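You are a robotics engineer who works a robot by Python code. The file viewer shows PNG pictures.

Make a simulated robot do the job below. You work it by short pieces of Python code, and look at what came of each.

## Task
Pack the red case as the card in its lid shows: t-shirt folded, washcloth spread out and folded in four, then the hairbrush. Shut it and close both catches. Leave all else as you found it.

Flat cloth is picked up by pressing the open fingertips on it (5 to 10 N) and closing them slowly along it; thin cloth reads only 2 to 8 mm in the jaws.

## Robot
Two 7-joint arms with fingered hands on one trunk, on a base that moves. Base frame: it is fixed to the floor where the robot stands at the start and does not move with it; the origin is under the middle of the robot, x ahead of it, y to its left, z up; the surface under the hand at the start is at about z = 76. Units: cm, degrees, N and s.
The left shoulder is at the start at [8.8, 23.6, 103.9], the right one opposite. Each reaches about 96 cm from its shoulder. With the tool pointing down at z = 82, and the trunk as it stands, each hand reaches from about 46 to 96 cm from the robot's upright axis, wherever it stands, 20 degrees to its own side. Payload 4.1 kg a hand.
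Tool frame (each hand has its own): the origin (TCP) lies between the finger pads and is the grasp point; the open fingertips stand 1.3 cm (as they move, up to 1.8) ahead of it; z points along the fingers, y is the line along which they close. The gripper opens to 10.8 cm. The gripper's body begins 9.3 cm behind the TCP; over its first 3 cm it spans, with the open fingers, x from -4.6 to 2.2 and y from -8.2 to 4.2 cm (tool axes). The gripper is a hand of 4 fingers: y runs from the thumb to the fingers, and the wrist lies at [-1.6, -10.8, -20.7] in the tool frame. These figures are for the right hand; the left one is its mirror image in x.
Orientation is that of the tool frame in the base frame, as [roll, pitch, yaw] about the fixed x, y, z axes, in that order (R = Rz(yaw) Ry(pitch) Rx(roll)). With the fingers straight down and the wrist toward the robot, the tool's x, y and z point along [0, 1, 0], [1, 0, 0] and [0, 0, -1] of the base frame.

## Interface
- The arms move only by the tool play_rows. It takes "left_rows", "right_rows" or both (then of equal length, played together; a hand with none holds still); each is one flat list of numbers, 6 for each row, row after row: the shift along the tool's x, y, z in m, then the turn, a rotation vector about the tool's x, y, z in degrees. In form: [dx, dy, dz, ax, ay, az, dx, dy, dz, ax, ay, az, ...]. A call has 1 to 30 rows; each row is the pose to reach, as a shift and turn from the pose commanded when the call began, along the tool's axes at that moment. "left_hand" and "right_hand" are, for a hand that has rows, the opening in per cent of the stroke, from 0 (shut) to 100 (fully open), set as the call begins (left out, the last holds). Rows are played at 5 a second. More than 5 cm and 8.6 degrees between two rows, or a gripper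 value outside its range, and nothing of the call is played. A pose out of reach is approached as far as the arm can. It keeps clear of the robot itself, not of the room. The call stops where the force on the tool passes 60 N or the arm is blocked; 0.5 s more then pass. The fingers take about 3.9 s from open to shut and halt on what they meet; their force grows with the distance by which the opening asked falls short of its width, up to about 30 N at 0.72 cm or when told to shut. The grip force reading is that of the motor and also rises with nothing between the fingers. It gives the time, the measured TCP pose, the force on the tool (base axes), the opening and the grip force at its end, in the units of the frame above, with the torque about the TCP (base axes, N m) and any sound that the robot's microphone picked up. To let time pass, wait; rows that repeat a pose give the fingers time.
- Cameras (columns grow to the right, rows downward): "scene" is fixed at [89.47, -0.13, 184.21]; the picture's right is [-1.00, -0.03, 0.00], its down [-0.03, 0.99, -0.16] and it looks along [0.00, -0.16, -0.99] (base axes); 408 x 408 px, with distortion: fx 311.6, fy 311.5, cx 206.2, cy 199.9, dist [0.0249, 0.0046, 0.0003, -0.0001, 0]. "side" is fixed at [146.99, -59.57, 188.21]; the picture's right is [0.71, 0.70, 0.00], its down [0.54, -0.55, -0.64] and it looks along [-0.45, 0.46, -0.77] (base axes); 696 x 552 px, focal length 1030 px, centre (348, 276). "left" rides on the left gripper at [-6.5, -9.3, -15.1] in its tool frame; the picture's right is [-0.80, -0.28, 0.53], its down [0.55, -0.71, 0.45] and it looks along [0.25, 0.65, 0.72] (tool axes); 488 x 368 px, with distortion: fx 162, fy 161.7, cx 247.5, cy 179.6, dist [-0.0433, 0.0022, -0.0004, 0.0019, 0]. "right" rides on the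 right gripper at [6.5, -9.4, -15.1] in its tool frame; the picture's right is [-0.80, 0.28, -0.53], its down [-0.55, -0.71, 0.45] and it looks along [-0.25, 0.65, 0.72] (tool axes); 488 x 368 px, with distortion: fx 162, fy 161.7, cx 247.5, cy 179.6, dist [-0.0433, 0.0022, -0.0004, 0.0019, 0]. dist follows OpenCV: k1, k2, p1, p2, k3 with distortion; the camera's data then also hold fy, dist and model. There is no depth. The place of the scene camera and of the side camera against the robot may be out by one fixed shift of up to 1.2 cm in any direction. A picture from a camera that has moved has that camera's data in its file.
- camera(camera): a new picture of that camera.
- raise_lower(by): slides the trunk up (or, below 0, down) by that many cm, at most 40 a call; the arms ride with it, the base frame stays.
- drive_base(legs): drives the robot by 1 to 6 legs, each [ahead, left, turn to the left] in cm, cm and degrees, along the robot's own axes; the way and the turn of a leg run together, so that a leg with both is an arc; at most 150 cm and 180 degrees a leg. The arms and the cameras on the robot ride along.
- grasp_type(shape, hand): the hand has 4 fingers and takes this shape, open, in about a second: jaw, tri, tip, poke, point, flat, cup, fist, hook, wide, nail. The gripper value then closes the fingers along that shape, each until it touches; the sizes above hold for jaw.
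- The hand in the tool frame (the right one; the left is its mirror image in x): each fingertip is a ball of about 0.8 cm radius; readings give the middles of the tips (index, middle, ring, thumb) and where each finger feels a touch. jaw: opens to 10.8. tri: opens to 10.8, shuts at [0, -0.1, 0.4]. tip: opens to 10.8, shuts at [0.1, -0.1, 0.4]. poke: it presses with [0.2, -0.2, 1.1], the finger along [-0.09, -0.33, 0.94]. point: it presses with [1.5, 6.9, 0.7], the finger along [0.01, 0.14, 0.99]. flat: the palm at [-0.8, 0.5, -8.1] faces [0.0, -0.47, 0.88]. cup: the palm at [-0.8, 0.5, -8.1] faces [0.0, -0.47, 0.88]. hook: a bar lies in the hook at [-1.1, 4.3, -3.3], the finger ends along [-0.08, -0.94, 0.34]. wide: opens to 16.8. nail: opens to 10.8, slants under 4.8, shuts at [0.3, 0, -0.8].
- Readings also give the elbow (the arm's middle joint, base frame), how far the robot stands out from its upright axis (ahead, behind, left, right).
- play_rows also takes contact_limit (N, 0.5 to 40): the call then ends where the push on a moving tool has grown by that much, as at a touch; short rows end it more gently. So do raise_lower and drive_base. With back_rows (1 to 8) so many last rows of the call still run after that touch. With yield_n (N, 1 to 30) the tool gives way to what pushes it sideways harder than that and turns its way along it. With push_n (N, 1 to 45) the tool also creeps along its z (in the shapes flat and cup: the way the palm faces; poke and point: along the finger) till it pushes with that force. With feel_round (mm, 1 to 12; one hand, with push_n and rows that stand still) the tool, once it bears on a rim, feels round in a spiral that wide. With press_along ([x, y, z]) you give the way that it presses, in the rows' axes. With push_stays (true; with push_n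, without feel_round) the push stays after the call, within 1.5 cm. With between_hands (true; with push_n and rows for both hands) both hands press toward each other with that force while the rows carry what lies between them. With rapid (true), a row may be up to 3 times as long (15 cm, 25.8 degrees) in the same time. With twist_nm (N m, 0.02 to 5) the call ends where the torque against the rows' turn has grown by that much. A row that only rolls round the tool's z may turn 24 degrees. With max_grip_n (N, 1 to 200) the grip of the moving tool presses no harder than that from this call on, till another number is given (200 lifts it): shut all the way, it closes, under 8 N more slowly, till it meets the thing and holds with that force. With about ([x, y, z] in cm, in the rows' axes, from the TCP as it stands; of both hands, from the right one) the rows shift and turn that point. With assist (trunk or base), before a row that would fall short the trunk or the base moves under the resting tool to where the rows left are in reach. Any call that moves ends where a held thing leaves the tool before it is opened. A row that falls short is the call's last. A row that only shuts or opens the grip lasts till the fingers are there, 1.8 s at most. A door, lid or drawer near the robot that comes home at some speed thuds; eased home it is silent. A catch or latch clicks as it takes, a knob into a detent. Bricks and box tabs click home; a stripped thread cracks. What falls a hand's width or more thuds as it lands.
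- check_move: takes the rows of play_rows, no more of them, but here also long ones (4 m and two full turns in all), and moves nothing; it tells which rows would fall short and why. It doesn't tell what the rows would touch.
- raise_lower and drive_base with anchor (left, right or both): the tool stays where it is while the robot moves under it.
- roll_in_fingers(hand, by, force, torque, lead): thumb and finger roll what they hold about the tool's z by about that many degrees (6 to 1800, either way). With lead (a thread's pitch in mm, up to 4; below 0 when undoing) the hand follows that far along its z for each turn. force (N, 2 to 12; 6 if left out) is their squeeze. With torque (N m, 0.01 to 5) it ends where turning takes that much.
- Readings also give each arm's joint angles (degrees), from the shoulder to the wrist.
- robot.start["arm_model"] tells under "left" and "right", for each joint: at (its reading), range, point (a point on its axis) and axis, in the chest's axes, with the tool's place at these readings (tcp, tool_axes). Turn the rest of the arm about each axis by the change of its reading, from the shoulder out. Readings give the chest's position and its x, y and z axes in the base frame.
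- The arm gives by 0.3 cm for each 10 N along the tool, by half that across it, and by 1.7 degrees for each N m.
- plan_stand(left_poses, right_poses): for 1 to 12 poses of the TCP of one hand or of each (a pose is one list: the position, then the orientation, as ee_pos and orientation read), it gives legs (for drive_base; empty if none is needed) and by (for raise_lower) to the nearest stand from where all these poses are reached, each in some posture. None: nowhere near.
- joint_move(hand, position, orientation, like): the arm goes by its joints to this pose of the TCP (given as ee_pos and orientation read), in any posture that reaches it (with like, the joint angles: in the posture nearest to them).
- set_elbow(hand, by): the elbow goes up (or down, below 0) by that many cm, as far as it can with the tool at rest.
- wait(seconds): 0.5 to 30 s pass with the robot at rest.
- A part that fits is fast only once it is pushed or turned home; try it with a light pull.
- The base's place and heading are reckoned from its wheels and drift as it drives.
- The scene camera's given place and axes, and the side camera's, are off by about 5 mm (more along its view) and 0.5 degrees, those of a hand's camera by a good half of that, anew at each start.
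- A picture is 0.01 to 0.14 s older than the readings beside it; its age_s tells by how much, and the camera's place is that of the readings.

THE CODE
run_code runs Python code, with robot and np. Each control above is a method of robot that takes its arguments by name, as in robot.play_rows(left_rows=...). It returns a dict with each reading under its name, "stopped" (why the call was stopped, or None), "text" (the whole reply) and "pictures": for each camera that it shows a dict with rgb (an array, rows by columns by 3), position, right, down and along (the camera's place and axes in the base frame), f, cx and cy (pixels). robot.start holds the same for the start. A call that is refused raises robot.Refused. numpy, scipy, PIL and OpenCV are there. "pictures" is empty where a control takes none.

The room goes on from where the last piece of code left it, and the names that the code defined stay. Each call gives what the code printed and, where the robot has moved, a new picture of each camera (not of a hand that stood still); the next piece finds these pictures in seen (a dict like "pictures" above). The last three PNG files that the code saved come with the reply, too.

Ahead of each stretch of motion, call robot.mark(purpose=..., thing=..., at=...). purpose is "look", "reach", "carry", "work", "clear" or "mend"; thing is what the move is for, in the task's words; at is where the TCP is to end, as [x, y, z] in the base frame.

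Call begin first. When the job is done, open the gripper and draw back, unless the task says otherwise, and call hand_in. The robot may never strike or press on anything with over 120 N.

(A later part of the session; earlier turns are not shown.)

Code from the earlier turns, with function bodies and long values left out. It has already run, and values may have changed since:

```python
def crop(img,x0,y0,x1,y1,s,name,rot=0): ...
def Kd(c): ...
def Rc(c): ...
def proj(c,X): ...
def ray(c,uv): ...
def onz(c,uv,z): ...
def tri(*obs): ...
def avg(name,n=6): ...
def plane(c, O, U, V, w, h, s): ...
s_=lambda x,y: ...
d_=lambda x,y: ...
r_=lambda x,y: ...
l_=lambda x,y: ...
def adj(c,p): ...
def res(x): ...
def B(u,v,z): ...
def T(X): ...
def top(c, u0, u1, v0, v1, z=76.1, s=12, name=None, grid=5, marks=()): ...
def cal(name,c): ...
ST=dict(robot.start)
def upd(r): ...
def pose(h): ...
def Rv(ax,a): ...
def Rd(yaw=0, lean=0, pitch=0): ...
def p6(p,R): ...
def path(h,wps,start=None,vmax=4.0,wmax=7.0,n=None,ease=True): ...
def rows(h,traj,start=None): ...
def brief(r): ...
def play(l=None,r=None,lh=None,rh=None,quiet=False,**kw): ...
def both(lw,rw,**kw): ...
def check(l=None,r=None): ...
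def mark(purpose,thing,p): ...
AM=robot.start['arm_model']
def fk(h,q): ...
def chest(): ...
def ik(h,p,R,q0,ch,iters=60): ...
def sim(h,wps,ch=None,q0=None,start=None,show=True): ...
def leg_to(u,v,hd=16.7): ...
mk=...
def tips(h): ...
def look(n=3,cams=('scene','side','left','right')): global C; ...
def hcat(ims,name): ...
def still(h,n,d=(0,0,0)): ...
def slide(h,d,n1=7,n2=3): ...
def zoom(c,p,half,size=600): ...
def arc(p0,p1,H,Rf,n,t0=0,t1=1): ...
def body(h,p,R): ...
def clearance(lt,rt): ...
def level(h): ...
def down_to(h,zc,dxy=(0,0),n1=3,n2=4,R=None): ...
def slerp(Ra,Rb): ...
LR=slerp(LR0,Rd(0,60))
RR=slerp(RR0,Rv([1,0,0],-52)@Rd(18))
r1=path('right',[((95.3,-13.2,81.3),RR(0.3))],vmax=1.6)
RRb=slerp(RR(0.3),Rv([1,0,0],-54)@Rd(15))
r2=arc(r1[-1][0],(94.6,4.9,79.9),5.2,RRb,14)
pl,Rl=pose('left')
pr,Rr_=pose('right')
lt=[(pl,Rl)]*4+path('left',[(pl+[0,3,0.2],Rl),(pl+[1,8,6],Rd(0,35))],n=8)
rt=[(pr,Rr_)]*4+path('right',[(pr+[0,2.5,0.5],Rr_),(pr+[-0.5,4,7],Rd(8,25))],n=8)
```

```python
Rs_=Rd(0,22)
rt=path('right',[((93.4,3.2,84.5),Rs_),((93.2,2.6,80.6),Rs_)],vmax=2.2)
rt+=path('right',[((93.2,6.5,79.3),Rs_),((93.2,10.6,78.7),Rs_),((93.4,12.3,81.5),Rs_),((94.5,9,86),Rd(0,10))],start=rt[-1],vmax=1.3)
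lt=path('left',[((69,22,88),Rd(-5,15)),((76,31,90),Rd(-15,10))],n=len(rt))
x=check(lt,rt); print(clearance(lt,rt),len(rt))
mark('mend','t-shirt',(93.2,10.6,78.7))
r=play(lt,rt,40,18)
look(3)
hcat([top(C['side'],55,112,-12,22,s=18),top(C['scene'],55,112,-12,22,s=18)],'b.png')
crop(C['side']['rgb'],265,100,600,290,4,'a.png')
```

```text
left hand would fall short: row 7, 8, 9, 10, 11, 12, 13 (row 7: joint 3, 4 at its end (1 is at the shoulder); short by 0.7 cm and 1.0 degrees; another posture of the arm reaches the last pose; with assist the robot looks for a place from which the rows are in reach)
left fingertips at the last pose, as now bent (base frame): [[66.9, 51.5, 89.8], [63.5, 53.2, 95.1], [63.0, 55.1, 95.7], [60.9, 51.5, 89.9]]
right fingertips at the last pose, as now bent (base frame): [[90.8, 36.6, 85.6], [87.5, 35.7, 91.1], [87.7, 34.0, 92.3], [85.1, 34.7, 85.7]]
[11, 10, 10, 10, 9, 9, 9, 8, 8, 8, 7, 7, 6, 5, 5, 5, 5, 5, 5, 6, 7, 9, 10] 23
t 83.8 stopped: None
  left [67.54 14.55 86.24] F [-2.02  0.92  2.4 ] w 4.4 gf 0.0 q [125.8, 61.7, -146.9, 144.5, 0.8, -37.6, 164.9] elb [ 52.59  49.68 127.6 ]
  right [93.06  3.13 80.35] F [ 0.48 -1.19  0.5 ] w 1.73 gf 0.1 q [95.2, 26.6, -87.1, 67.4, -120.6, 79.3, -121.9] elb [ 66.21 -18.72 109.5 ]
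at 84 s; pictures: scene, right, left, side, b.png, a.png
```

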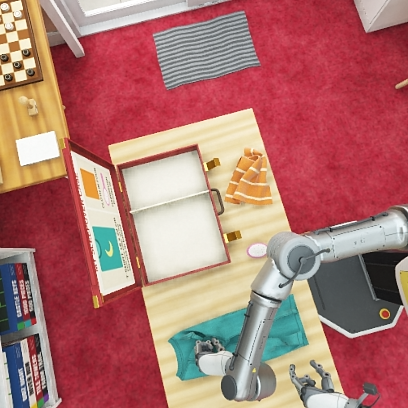

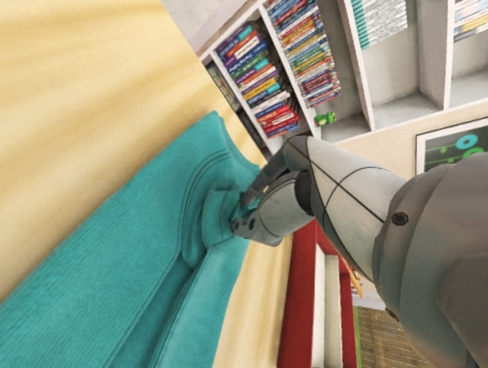

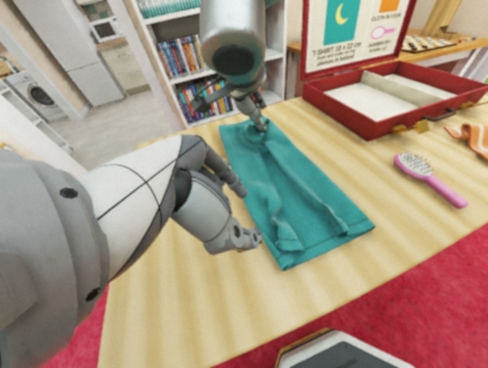

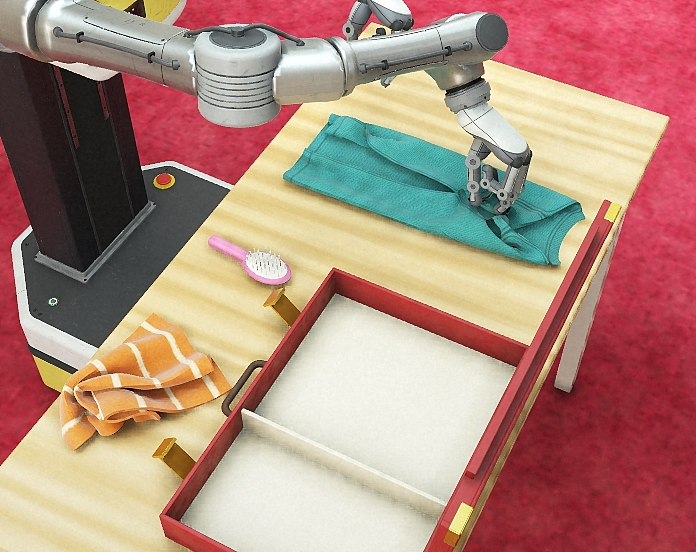

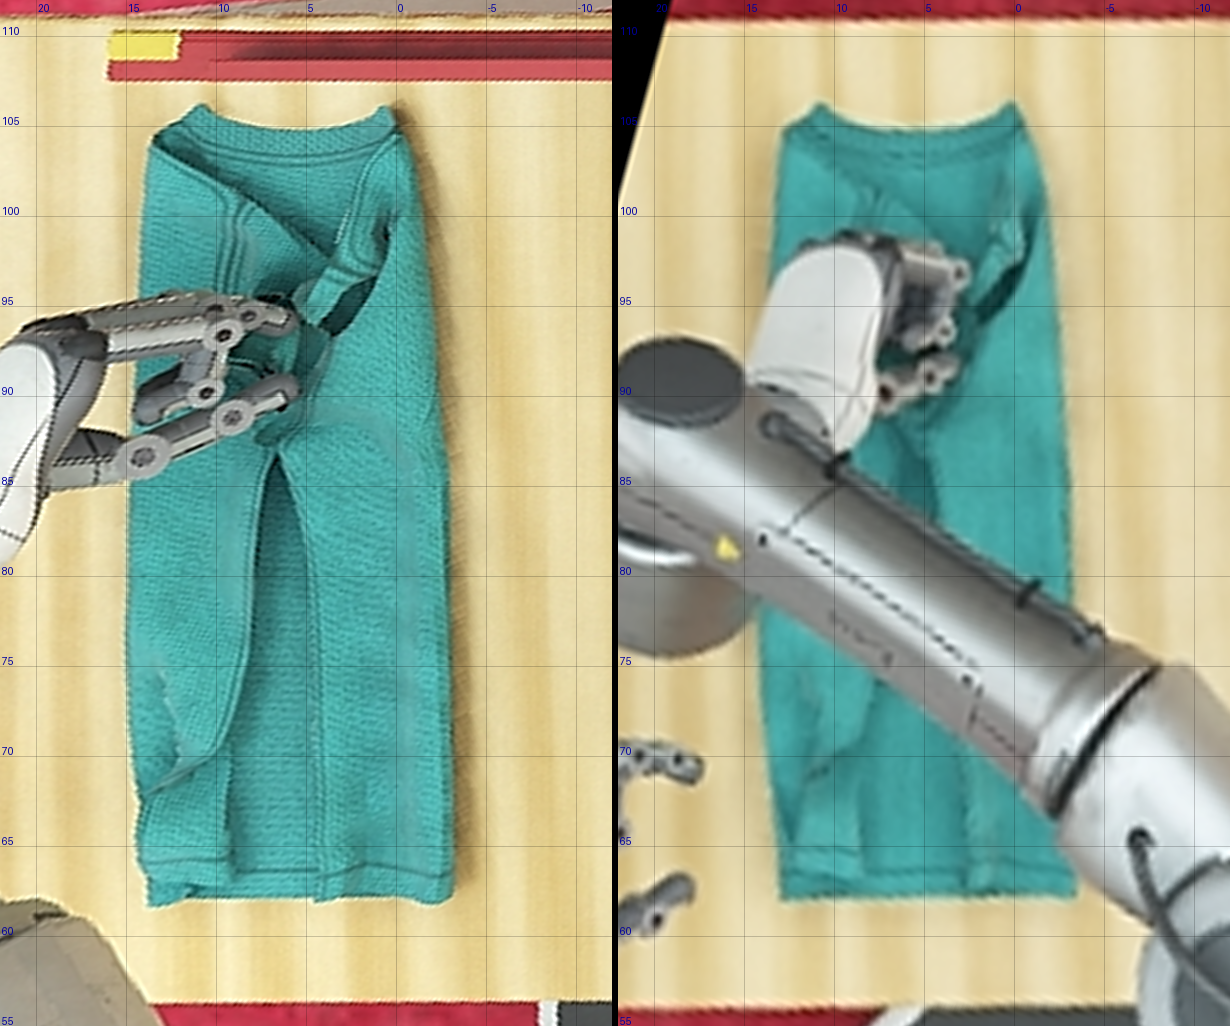

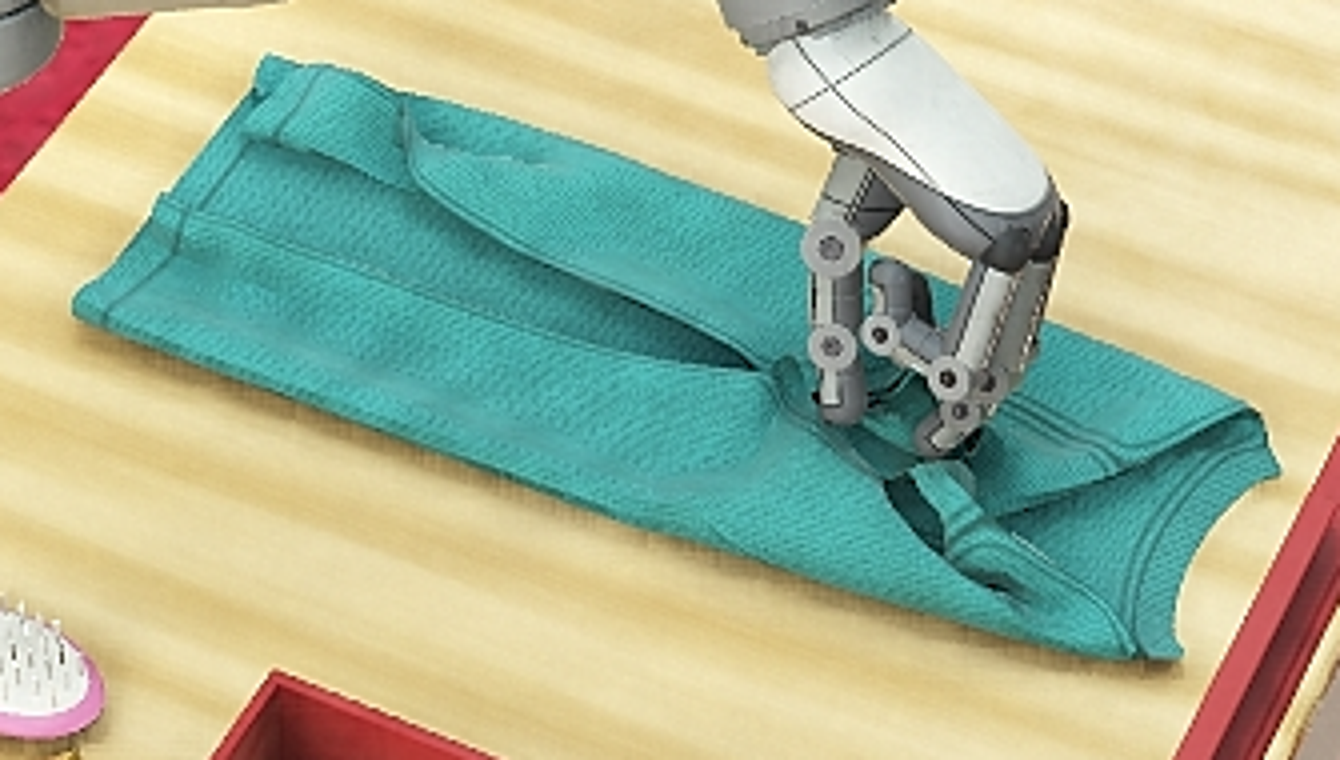

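```python
def go(l=None,r=None,lh=None,rh=None,minc=3,**kw):
    x=robot.check_move(**({'left_rows':rows('left',[l[i] for i in np.unique(np.linspace(0,len(l)-1,min(len(l),30)).round().astype(int))])} if l else {})) if l else None
    y=robot.check_move(**({'right_rows':rows('right',[r[i] for i in np.unique(np.linspace(0,len(r)-1,min(len(r),30)).round().astype(int))])} if r else {})) if r else None
    bad=[z['text'] for z in(x,y) if z and not z['text'].startswith('every')]
    cl=clearance(l or [pose('left')],r or [pose('right')])
    if bad or min(cl)<minc:
        print('NOT MOVED',bad,cl); return None
    print('min clearance',min(cl),'rows',max(len(l or []),len(r or [])))
    return play(l,r,lh,rh,**kw)
def views(u0=55,u1=112,v0=-12,v1=22,s=18,z=76.1,name='b.png',marks=()):
    hcat([top(C['side'],u0,u1,v0,v1,z=z,s=s,marks=marks),top(C['scene'],u0,u1,v0,v1,z=z,s=s,marks=marks)],name)
rt=path('right',[((93.2,6.5,79.3),Rs_),((93.2,10.6,78.7),Rs_),((93.4,12.3,81.5),Rs_),((94.5,8,86),Rd(0,8))],vmax=1.3)
for lw in ([((72,20,84),Rd(-3,22)),((77,32,85),Rd(-15,10))],[((73,18,84),Rd(0,18)),((79,34,85),Rd(-15,5))],[((72,19,83),Rd(0,10)),((78,36,84),Rd(-15,0))]):
    lt=path('left',lw,n=len(rt))
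    mark('mend','t-shirt',(93.2,10.6,78.7))
    r=go(lt,rt,40,18)
    if r: break
look(3); views(); crop(C['side']['rgb'],265,100,600,290,4,'a.png')
```

```text
min clearance 3 rows 17
t 87.8 stopped: None
  left [76.94 32.01 85.02] F [-0.82  0.04 -1.3 ] w 4.4 gf 0.1 q [114.3, 83.3, -132.0, 131.1, 50.1, -26.6, 81.6] elb [ 45.11  60.59 121.  ]
  right [94.59  8.   86.04] F [-0.14 -0.48  1.4 ] w 1.73 gf 0.0 q [95.9, 27.7, -79.0, 63.8, -115.5, 74.5, -122.5] elb [ 66.1 -19.1 110.7]
at 88 s; pictures: scene, right, left, side, b.png, a.png
```

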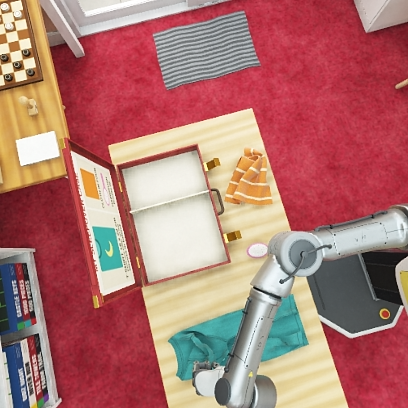

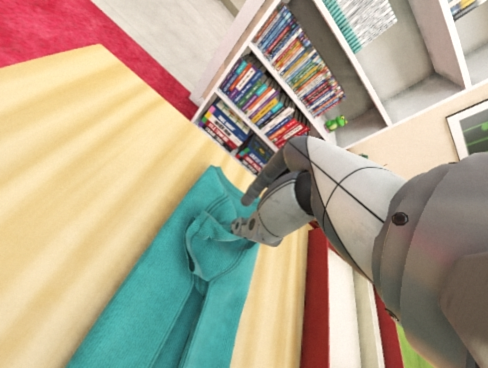

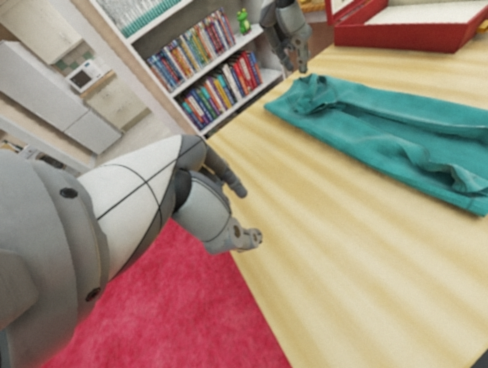

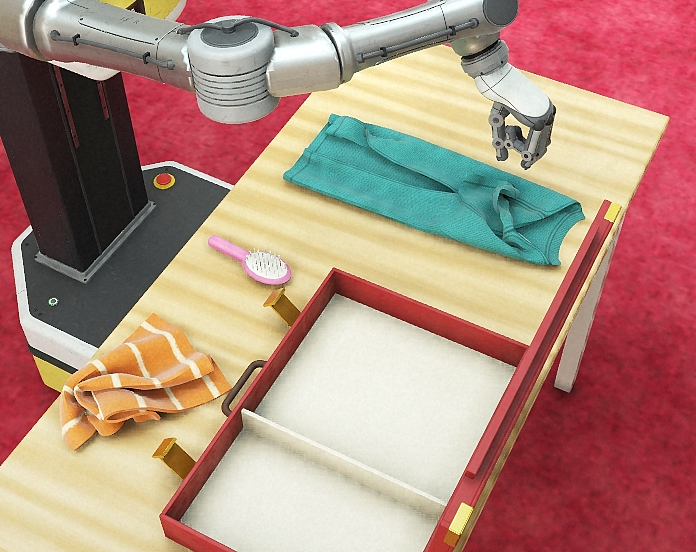

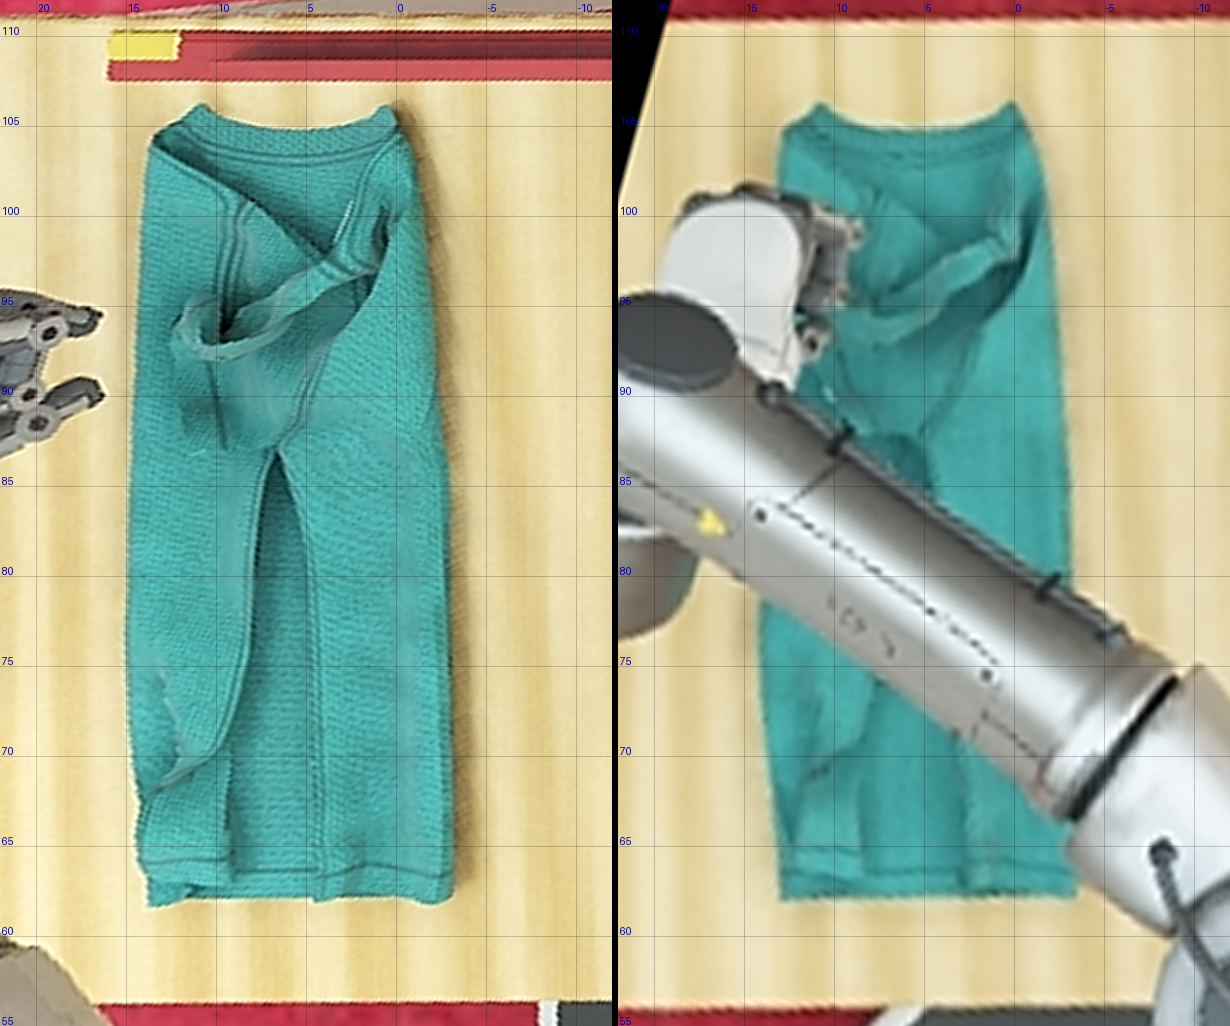

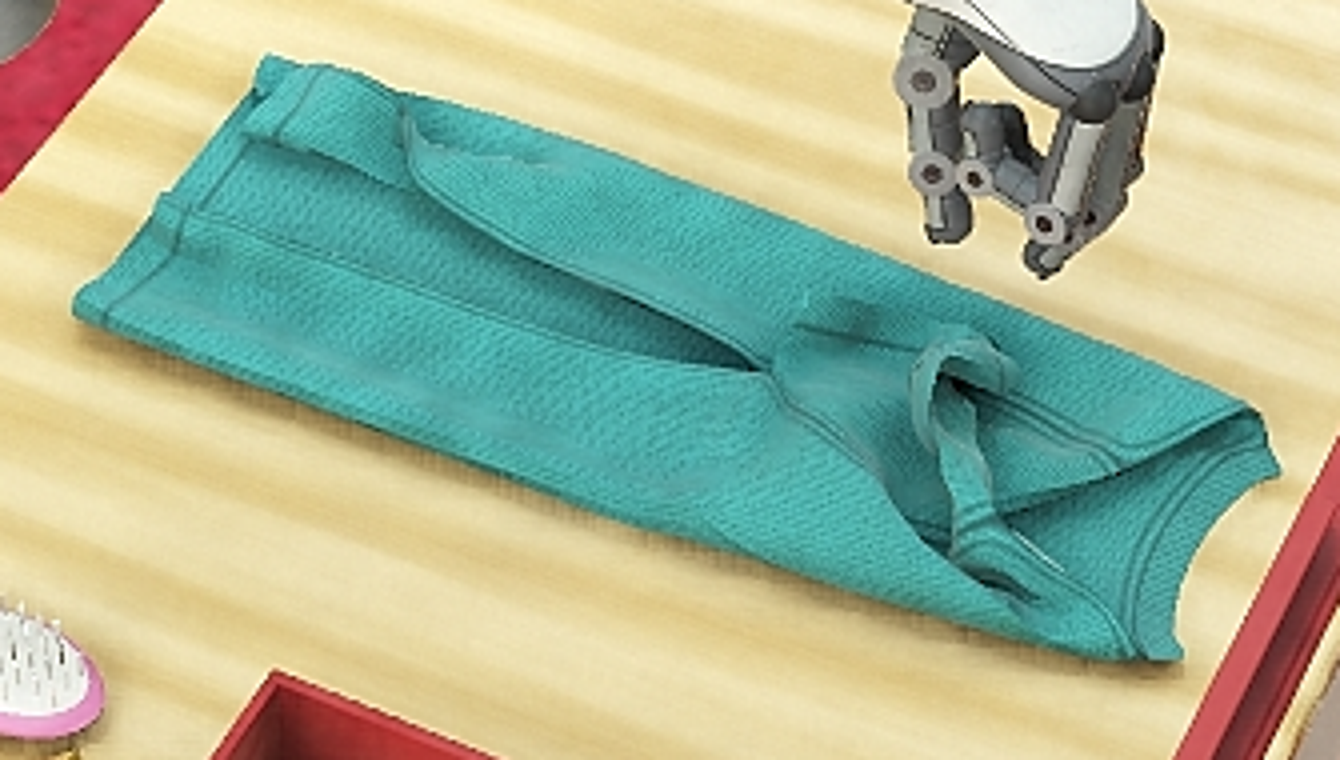

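```python
brief(ST)
PB=lambda pitch,lean,yaw=0:Rv([0,1,0],-pitch)@Rd(yaw,lean)
cp,cR=chest()
for dz in (0,8,14):
    ch=(cp+[0,0,dz],cR); print('trunk +',dz)
    sim('left',[((102.6,11.7,77.3),PB(0,22)),((85,11.7,91),PB(20,24)),((66,11.7,79.5),PB(50,26))],ch)
    sim('right',[((102.8,0.2,77.3),PB(0,-22)),((85,0.2,91),PB(20,-24)),((66,0.2,79.5),PB(50,-26))],ch)
```

```text
t 87.8 stopped: None
  left [76.94 32.01 85.02] F [-0.82  0.04 -1.3 ] w 4.4 gf 0.1 q [114.3, 83.3, -132.0, 131.1, 50.1, -26.6, 81.6] elb [ 45.11  60.59 121.  ]
  right [94.59  8.   86.04] F [-0.14 -0.48  1.4 ] w 1.73 gf 0.0 q [95.9, 27.7, -79.0, 63.8, -115.5, 74.5, -122.5] elb [ 66.1 -19.1 110.7]
   left_touch [None, None, None, [-0.39, -1.37, 1.33]]
   right_touch [None, None, None, [-0.04, -3.99, 1.29]]
trunk + 0
left [102.6  11.7  77.3] err 0.00 margin 17 [  91.   37. -106.   75.   69.  -26.   86.] elb [ 65.  40. 108.] wr [92. 21. 96.]
left [85.  11.7 91. ] err 0.00 margin 19 [ 85.  60. -91. 125.  20. -55. 120.] elb [ 58.  54. 109.] wr [ 69.  22. 104.]
left [66.  11.7 79.5] err 0.00 margin 6 [  49.   50. -102.  135.  -54.  -86.  121.] elb [53. 54. 87.] wr [45. 22. 83.]
right [102.8   0.2  77.3] err 0.00 margin 28 [  75.   35.  -68.   49.  -98.   43. -144.] elb [ 65. -27.  99.] wr [92. -9. 96.]
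right [85.   0.2 91. ] err 0.00 margin 28 [  82.   61.  -68.  113. -136.   54.  -89.] elb [ 58. -41. 109.] wr [ 69. -10. 104.]
right [66.   0.2 79.5] err 6.58 margin 2 [ -13.   12.  -12.  141. -162.   35. -168.] elb [ 20. -24.  66.] wr [ 45. -10.  83.]
trunk + 8
left [102.6  11.7  77.3] err 0.00 margin 17 [  83.   33. -106.   68.   61.  -23.   89.] elb [ 66.  39. 109.] wr [92. 21. 96.]
left [85.  11.7 91. ] err 0.00 margin 23 [ 72.  56. -88. 121.   9. -56. 118.] elb [ 59.  54. 109.] wr [ 69.  22. 104.]
left [66.  11.7 79.5] err 0.00 margin 16 [ 36.  48. -95. 123. -63. -76. 125.] elb [47. 55. 89.] wr [45. 22. 83.]
right [102.8   0.2  77.3] err 0.01 margin 23 [  70.   30.  -69.   43.  -97.   36. -149.] elb [ 64. -26. 103.] wr [92. -9. 96.]
right [85.   0.2 91. ] err 0.00 margin 16 [  72.   57.  -68.  113. -148.   53.  -85.] elb [ 58. -41. 111.] wr [ 69. -10. 104.]
right [66.   0.2 79.5] err 4.70 margin 2 [ -17.   15.  -16.  129. -162.   18. -170.] elb [ 17. -26.  75.] wr [ 45. -10.  83.]
trunk + 14
left [102.6  11.7  77.3] err 0.00 margin 17 [  77.   28. -107.   60.   58.  -19.   90.] elb [ 65.  37. 111.] wr [92. 21. 96.]
left [85.  11.7 91. ] err 0.00 margin 27 [ 63.  52. -85. 117.   2. -55. 117.] elb [ 58.  53. 109.] wr [ 69.  22. 104.]
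left [66.  11.7 79.5] err 0.00 margin 23 [ 27.  45. -90. 112. -71. -68. 130.] elb [43. 54. 91.] wr [45. 22. 83.]
right [102.8   0.2  77.3] err 0.01 margin 15 [  66.   25.  -69.   34.  -94.   32. -157.] elb [ 63. -23. 105.] wr [92. -9. 96.]
right [85.   0.2 91. ] err 0.01 margin 9 [  64.   54.  -66.  112. -155.   52.  -86.] elb [ 57. -41. 112.] wr [ 69. -10. 104.]
right [66.   0.2 79.5] err 3.94 margin 2 [ -18.   17.  -19.  120. -162.    7. -170.] elb [ 16. -27.  81.] wr [ 45. -10.  83.]
at 88 s; pictures: none, as the robot has not moved
```

```python
qR=np.array(ST['right_joint angles']); rg=np.array(AM['right']['range'])
for dz in (0,10):
    ch=(cp+[0,0,dz],cR)
    for lean in (-24,-12,0):
        for pitch in (20,35,50):
            q,e=sim('right',[((102.8,0.2,77.3),PB(0,-20)),((85,0.2,91),PB(pitch*.3,(lean-20)/2)),((66,0.2,79.5),PB(pitch,lean))],ch,show=False)
            print(dz,lean,pitch,'err %.1f'%e,q.round(0))
ch=(cp+[0,0,8],cR)
q,e,J=ik('right',(102.8,0.2,77.3),PB(0,-22),[70,30,-69,43,83,-36,31],ch); print(q,e)
sim('right',[((85,0.2,91),PB(20,-24)),((66,0.2,79.5),PB(50,-26))],ch,q0=q)
```

```text
0 -24 20 err 4.7 [  64.   58.  -70.  142. -162.   81.  -70.]
0 -24 35 err 14.1 [  59.   55.  -75.  142. -162.   92.  -70.]
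0 -24 50 err 25.0 [  34.   52.  -58.  142. -162.   90.  -88.]
0 -12 20 err 2.6 [  88.   48.  -90.  142. -155.   94.  -57.]
0 -12 35 err 2.6 [ 115.   14. -128.  142. -158.  109.   -7.]
0 -12 50 err 4.3 [ 121.  -21. -145.  136. -138.  113.   28.]
0 0 20 err 0.0 [  93.   39.  -91.  141. -146.  104.  -59.]
0 0 35 err 0.0 [ 110.   17. -117.  141. -148.  113.  -25.]
0 0 50 err 0.0 [ 122.  -15. -136.  133. -131.  113.   12.]
10 -24 20 err 6.2 [  19.   44.  -40.  140. -162.   69. -107.]
10 -24 35 err 6.5 [ -15.   11.  -13.  133. -162.   41. -166.]
10 -24 50 err 7.6 [ -19.   14.  -17.  127. -162.   16. -170.]
10 -12 20 err 3.7 [  88.   36. -111.  138. -162.   94.  -41.]
10 -12 35 err 6.2 [ 103.    2. -138.  133. -162.  112.   -0.]
10 -12 50 err 8.8 [ 103.  -21. -145.  124. -144.  113.   21.]
10 0 20 err 0.0 [  81.   34.  -99.  135. -162.  104.  -58.]
10 0 35 err 0.0 [ 101.    5. -129.  130. -153.  113.  -16.]
10 0 50 err 1.6 [ 105.  -21. -145.  120. -134.  113.   12.]
[ 68.84  32.   -76.29  66.85  55.88 -38.22  69.24] 0.007542529208453307
right [85.   0.2 91. ] err 0.00 margin 22 [ 56.  52. -67. 122.  13. -60. 100.] elb [ 56. -41. 101.] wr [ 69. -10. 104.]
right [66.   0.2 79.5] err 0.00 margin 15 [ 17.  47. -73. 123. -68. -58. 117.] elb [ 37. -43.  84.] wr [ 45. -10.  83.]
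at 88 s; pictures: none, as the robot has not moved
```

```python
rt=path('right',[((90.8,6.6,82.5),Rd(0,0)),((91.2,6.4,79.6),Rd(0,-3))],vmax=2.0)
rt+=path('right',[((97.4,5.4,78.9),Rd(0,-12)),((100,2.5,81.5),PB(14,-20)),((102,0,82),PB(28,-26))],start=rt[-1],vmax=1.4)
lt=path('left',[((86,28,84),Rd(-8,12)),((96,24,81),PB(0,20))],n=len(rt))
mark('work','t-shirt',(97.4,5.4,78.9))
r=go(lt,rt,37,18)
if r:
    mark('reach','t-shirt',(102,0,90))
    r=upd(robot.raise_lower(by=8)); brief(r)
    look(3); views(); crop(C['side']['rgb'],265,100,600,290,4,'a.png')
```

```text
min clearance 13 rows 19
t 92.7 stopped: None
  left [96.07 23.86 80.98] F [-2.52  0.65  1.2 ] w 3.94 gf 0.0 q [97.2, 57.5, -114.8, 97.1, 59.6, -23.7, 93.1] elb [ 59.24  50.61 114.4 ]
  right [102.     0.02  81.89] F [ 1.02  0.95 -0.9 ] w 1.73 gf 0.0 q [71.0, 45.4, -65.5, 78.9, -146.5, 30.6, -102.1] elb [ 61.58 -34.87  99.2 ]
t 94.3 stopped: None
  left [96.1  23.92 88.89] F [-1.19  0.57 -0.5 ] w 3.94 gf 0.0 q [97.1, 57.6, -114.7, 97.2, 59.6, -23.8, 93.0] elb [ 59.24  50.61 122.3 ]
  right [102.08   0.01  89.79] F [-0.14  0.57 -0.1 ] w 1.73 gf 0.0 q [70.7, 45.4, -65.1, 78.8, -146.4, 30.7, -102.6] elb [ 61.58 -34.87 107.  ]
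at 94 s; pictures: scene, right, left, side, b.png, a.png
```

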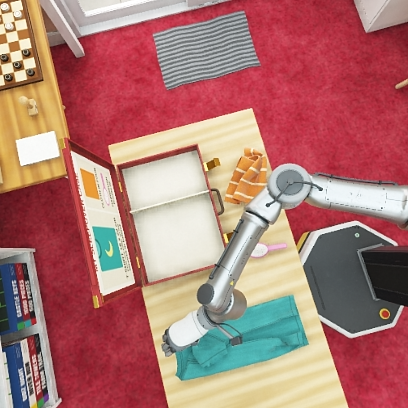

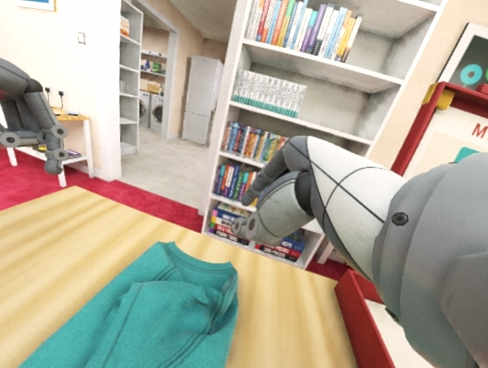

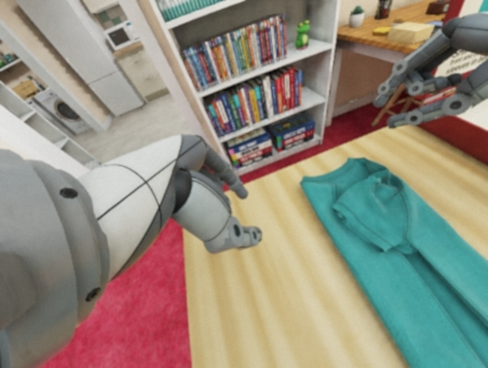

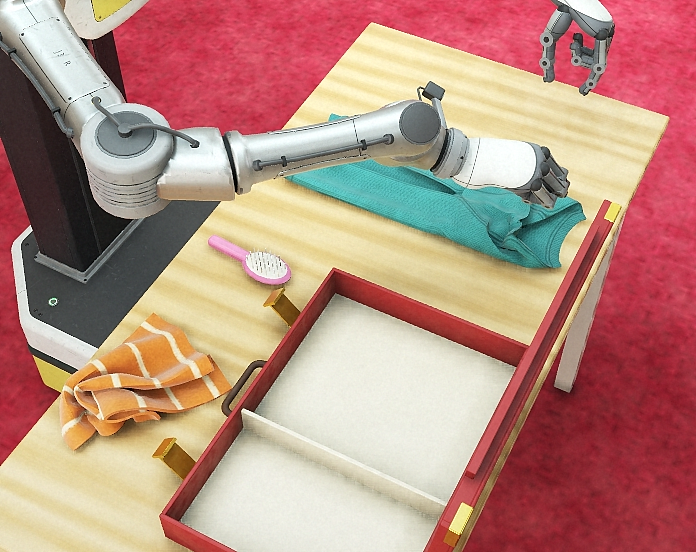

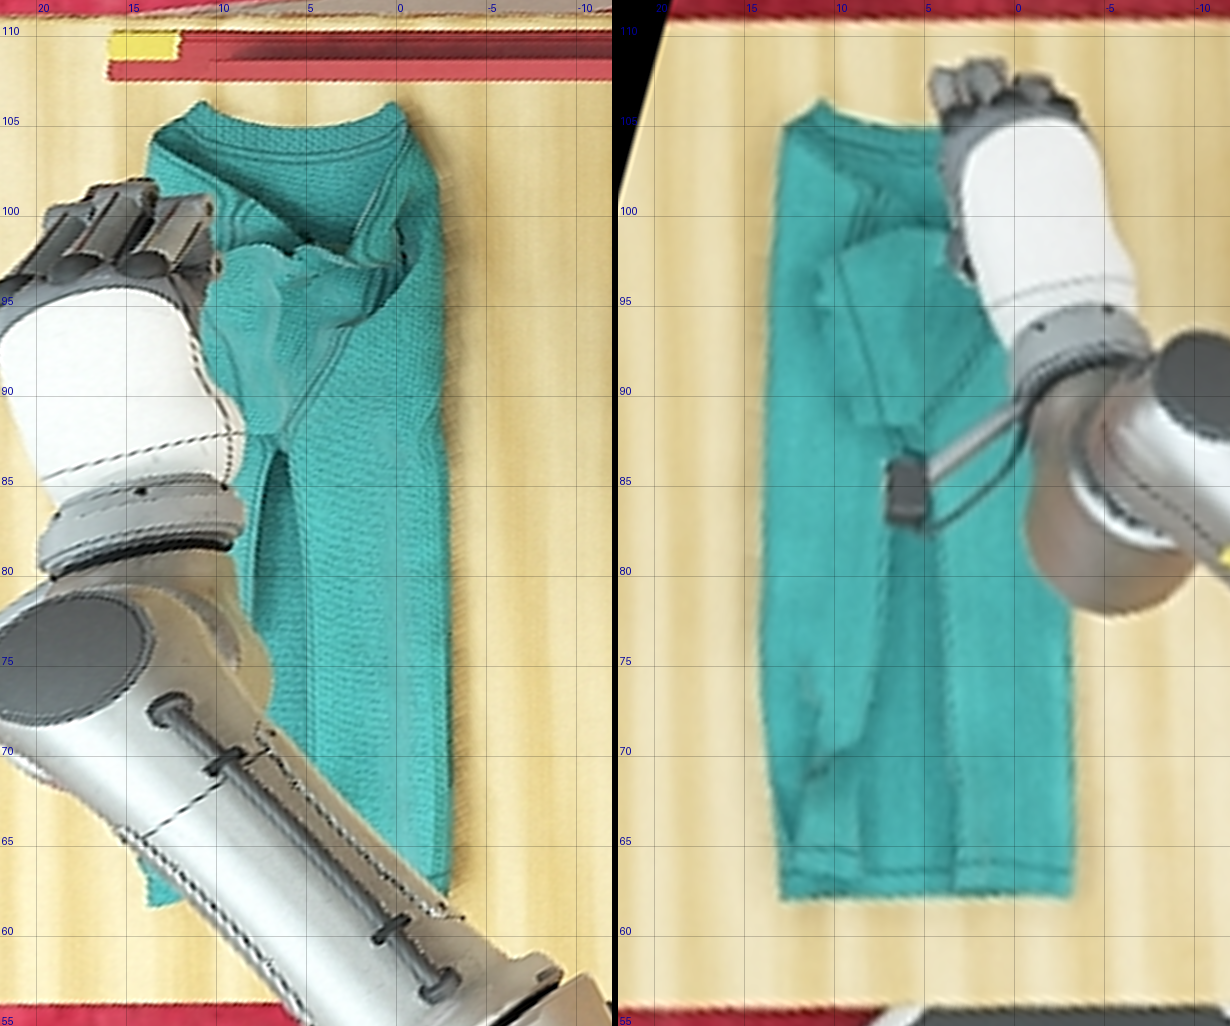

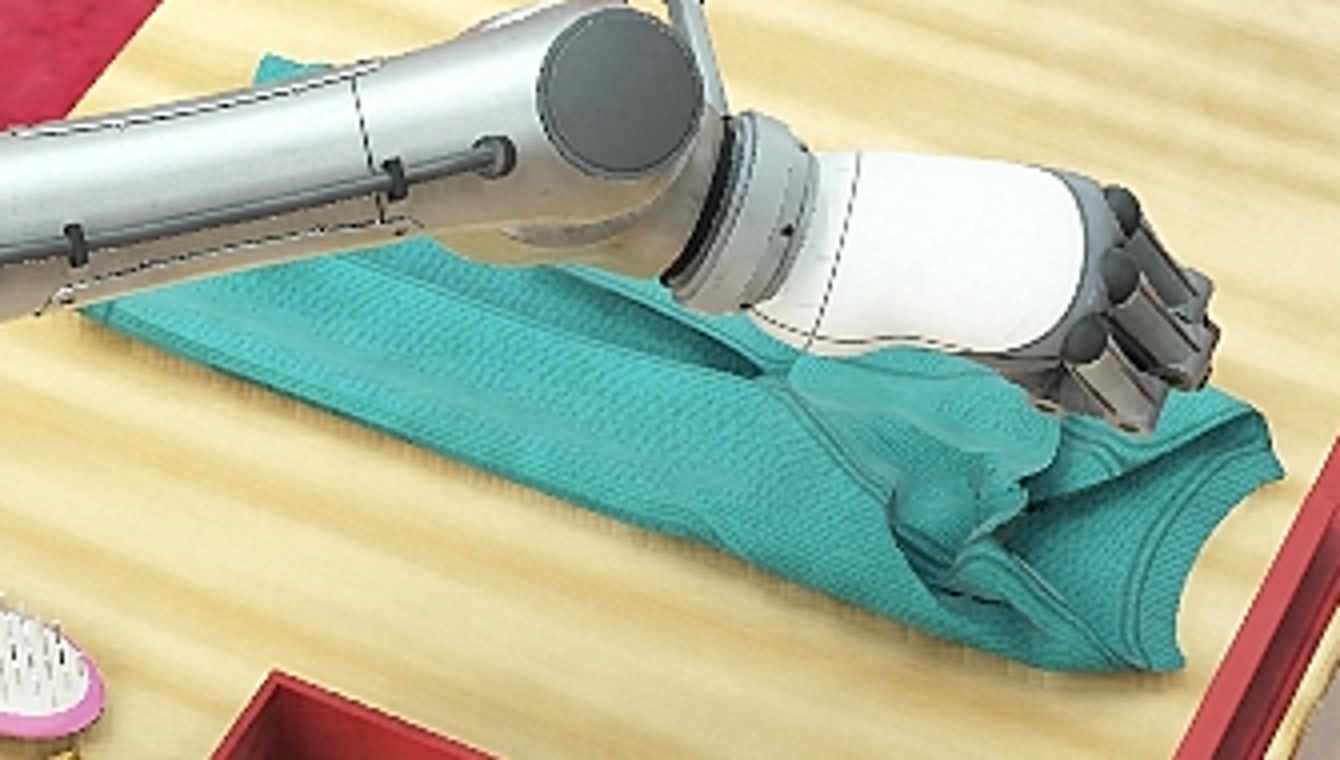

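```python
ch=chest(); q0=np.array(ST['right_joint angles'])
tp,tR=(102.8,-0.2,87),PB(0,-22)
q1,e,J=ik('right',tp,tR,[70,40,-69,70,55,-42,65],ch); print(q1,e)
for s in np.linspace(0,1,11):
    x,Rx,J,_=fk('right',q0+(q1-q0)*s); p=ch[1]@x+ch[0]; R=ch[1]@Rx; print(round(s,1),p,'cam',body('right',p,R)[5])
```

```text
[ 72.93  36.56 -68.99  74.43  59.39 -48.77  67.05] 0.00021288479665479757
0.0 [101.73  -0.02  90.1 ] cam [ 85.84  -0.69 100.29]
0.1 [97.9   7.   93.92] cam [ 85.66   0.   106.49]
0.2 [ 96.17  10.99 100.38] cam [ 87.6   -2.05 111.02]
0.3 [ 97.09  11.54 107.07] cam [ 90.51  -5.36 112.35]
0.4 [100.19   9.23 111.73] cam [ 92.93  -8.17 110.51]
0.5 [104.27   5.32 112.97] cam [ 93.85  -9.2  106.87]
0.6 [107.9    1.29 110.59] cam [ 93.19  -8.13 103.4 ]
0.7 [109.9   -1.66 105.41] cam [ 91.83  -5.62 101.59]
0.8 [109.66  -2.88  98.85] cam [ 91.    -2.81 101.74]
0.9 [107.17  -2.29  92.34] cam [ 91.56  -0.74 102.87]
1.0 [102.8  -0.2  87. ] cam [ 93.5    0.17 103.44]
at 94 s; pictures: none, as the robot has not moved
```

```python
mark('reach','t-shirt',tp)
pp=p6(tp,tR)
try:
    r=upd(robot.joint_move(hand='right',position=[float(a) for a in pp[:3]],orientation=[float(a) for a in pp[3:]],like=[float(a) for a in q1])); brief(r)
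    look(3); views()
except robot.Refused as ex: print('refused',ex)
```

```text
t 99.2 stopped: None
  left [96.07 23.9  88.99] F [-1.73 -0.21  0.1 ] w 3.94 gf 0.1 q [97.2, 57.6, -114.8, 97.3, 59.5, -23.8, 93.2] elb [ 59.24  50.61 122.4 ]
  right [102.78  -0.19  87.03] F [2.1  0.73 1.3 ] w 1.73 gf 0.0 q [71.4, 36.4, -66.0, 75.6, 57.6, -51.0, 66.8] elb [ 63.6  -29.52 105.1 ]
at 99 s; pictures: scene, right, side, b.png
```

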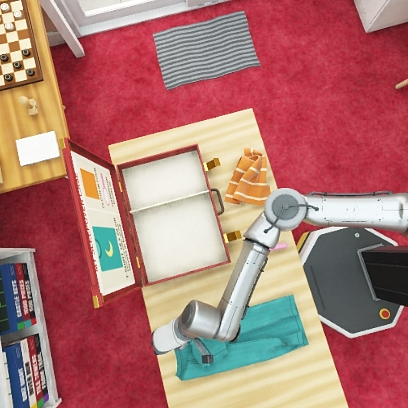

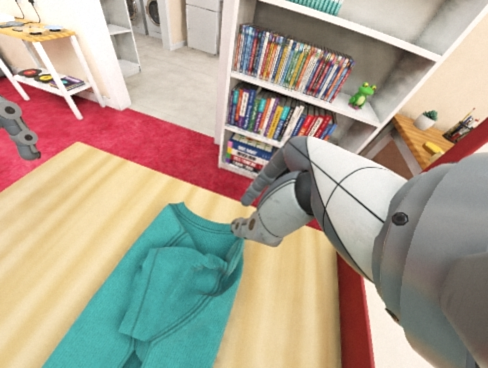

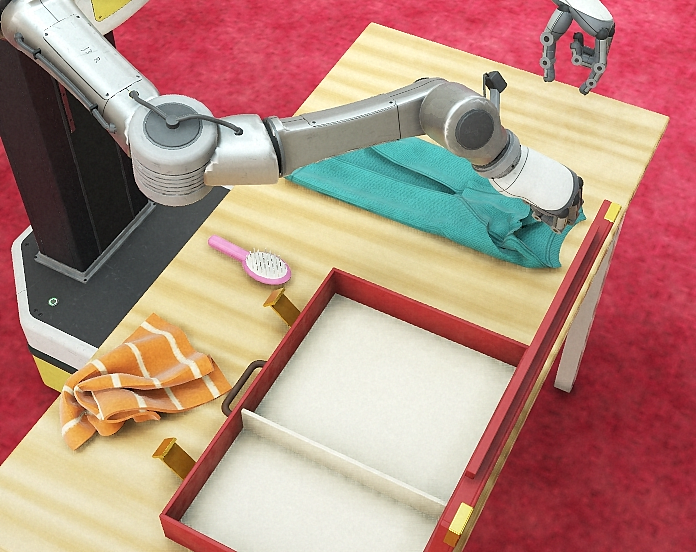

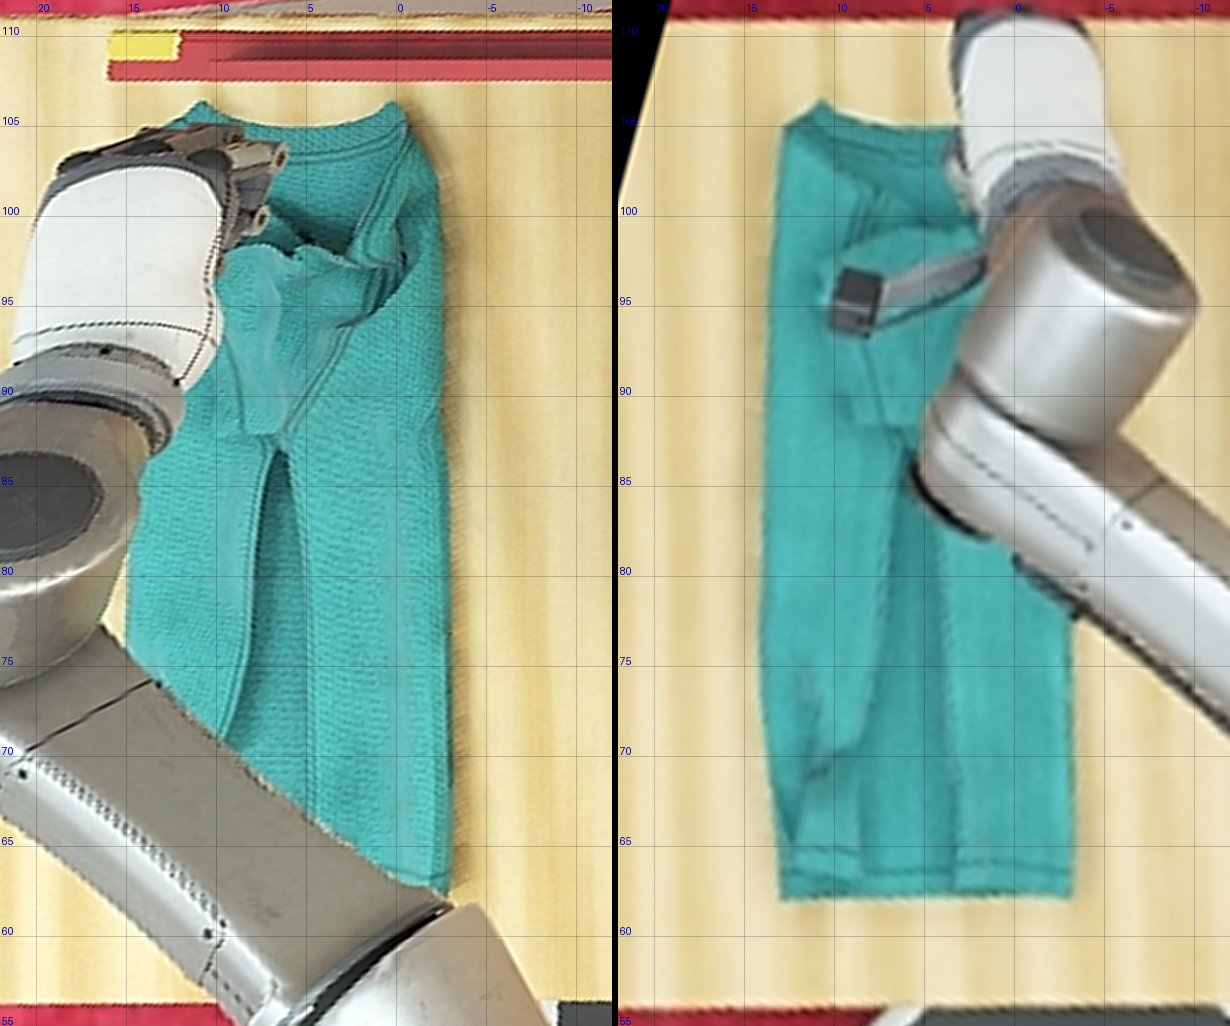

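```python
lt,rt=both([((101.5,14,83.5),PB(0,22)),((102.6,11.6,79.6),PB(0,22))],[((102.6,-0.4,83),PB(0,-22)),((102.6,-0.4,79.6),PB(0,-22))],vmax=3)
mark('reach','t-shirt',lt[-1][0])
r=go(lt,rt,40,40)
def foot(h): return [tuple(t[:2]) for t in tips(h)[[0,3]]]
if r:
    look(3); m=foot('left')+foot('right'); print(tips('left')[[0,3]],tips('right')[[0,3]])
    hcat([top(C['left'],90,112,-6,18,z=76.3,s=26,marks=m),top(C['right'],90,112,-6,18,z=76.3,s=26,marks=m)],'a.png')
```

```text
min clearance 6 rows 8
t 101.9 stopped: None
  left [102.6   11.65  79.63] F [-2.52  0.65  0.9 ] w 4.29 gf 0.1 q [87.6, 34.5, -110.9, 72.4, 59.5, -21.5, 96.0] elb [ 65.64  38.88 112.9 ]
  right [102.68  -0.5   79.56] F [0.88 2.24 1.4 ] w 4.05 gf 0.1 q [66.0, 33.2, -67.3, 71.3, 52.8, -44.8, 65.9] elb [ 62.72 -28.63 100.9 ]
[[105.51  11.51  79.32]
 [ 99.62  11.69  79.28]] [[105.56  -0.27  79.24]
 [ 99.67  -0.61  79.23]]
at 102 s; pictures: scene, right, left, side, a.png
```

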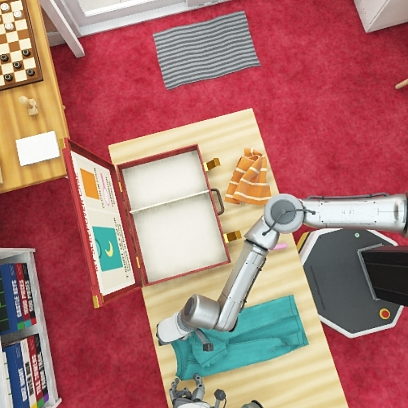

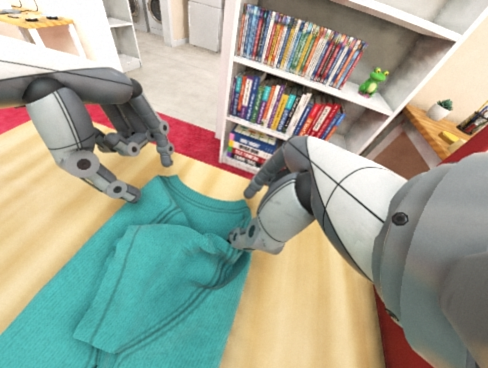

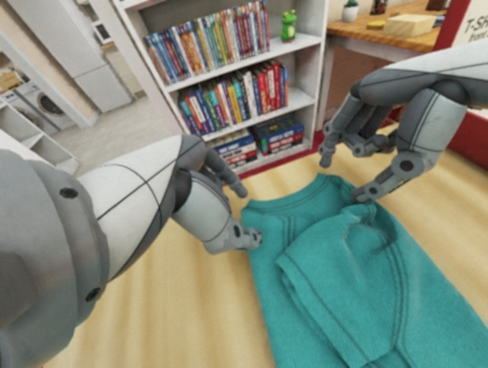

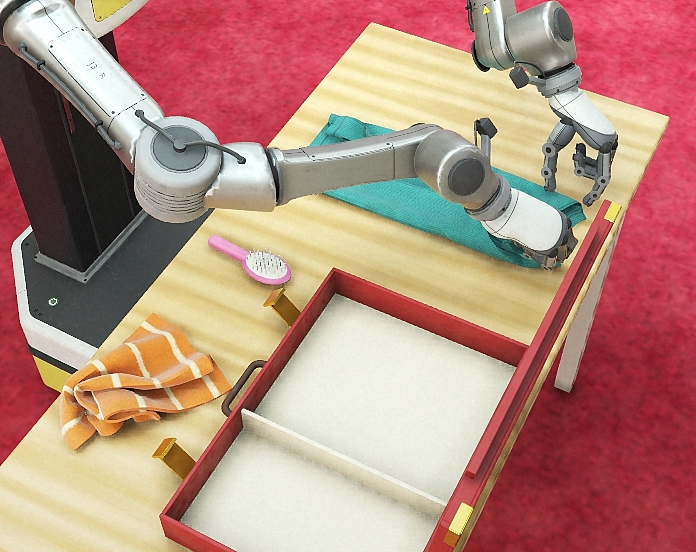

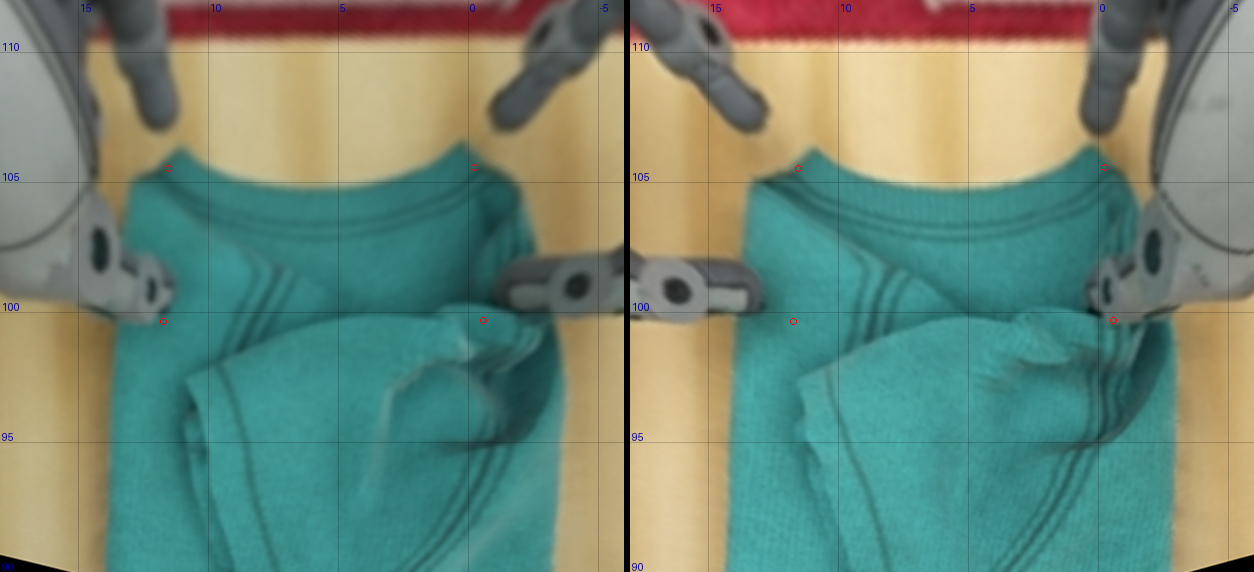

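```python
mark('reach','t-shirt',(102.6,11.6,77.5))
r=play(down_to('left',77.3,(-0.1,0.1),n1=4,R=pose('left')[1]),down_to('right',77.3,(-0.1,0),n1=4,R=pose('right')[1]),push_n=7)
print(tips('left')[[0,3]],tips('right')[[0,3]])
```

```text
t 103.8 stopped: None
  left [102.43  11.65  77.61] F [-1.82  2.63  6.9 ] w 4.35 gf 0.0 q [85.2, 33.3, -110.2, 70.3, 58.3, -20.9, 95.8] elb [ 65.65  38.56 111.1 ]
  right [102.57  -0.23  77.64] F [1.34 1.69 8.7 ] w 4.32 gf 0.1 q [64.8, 31.7, -67.4, 69.0, 52.1, -43.4, 65.3] elb [ 62.63 -27.87  99.7 ]
[[105.33  11.51  77.29]
 [ 99.45  11.7   77.27]] [[105.45  -0.01  77.31]
 [ 99.7   -0.34  77.24]]
at 104 s; pictures: scene, right, left, side
```

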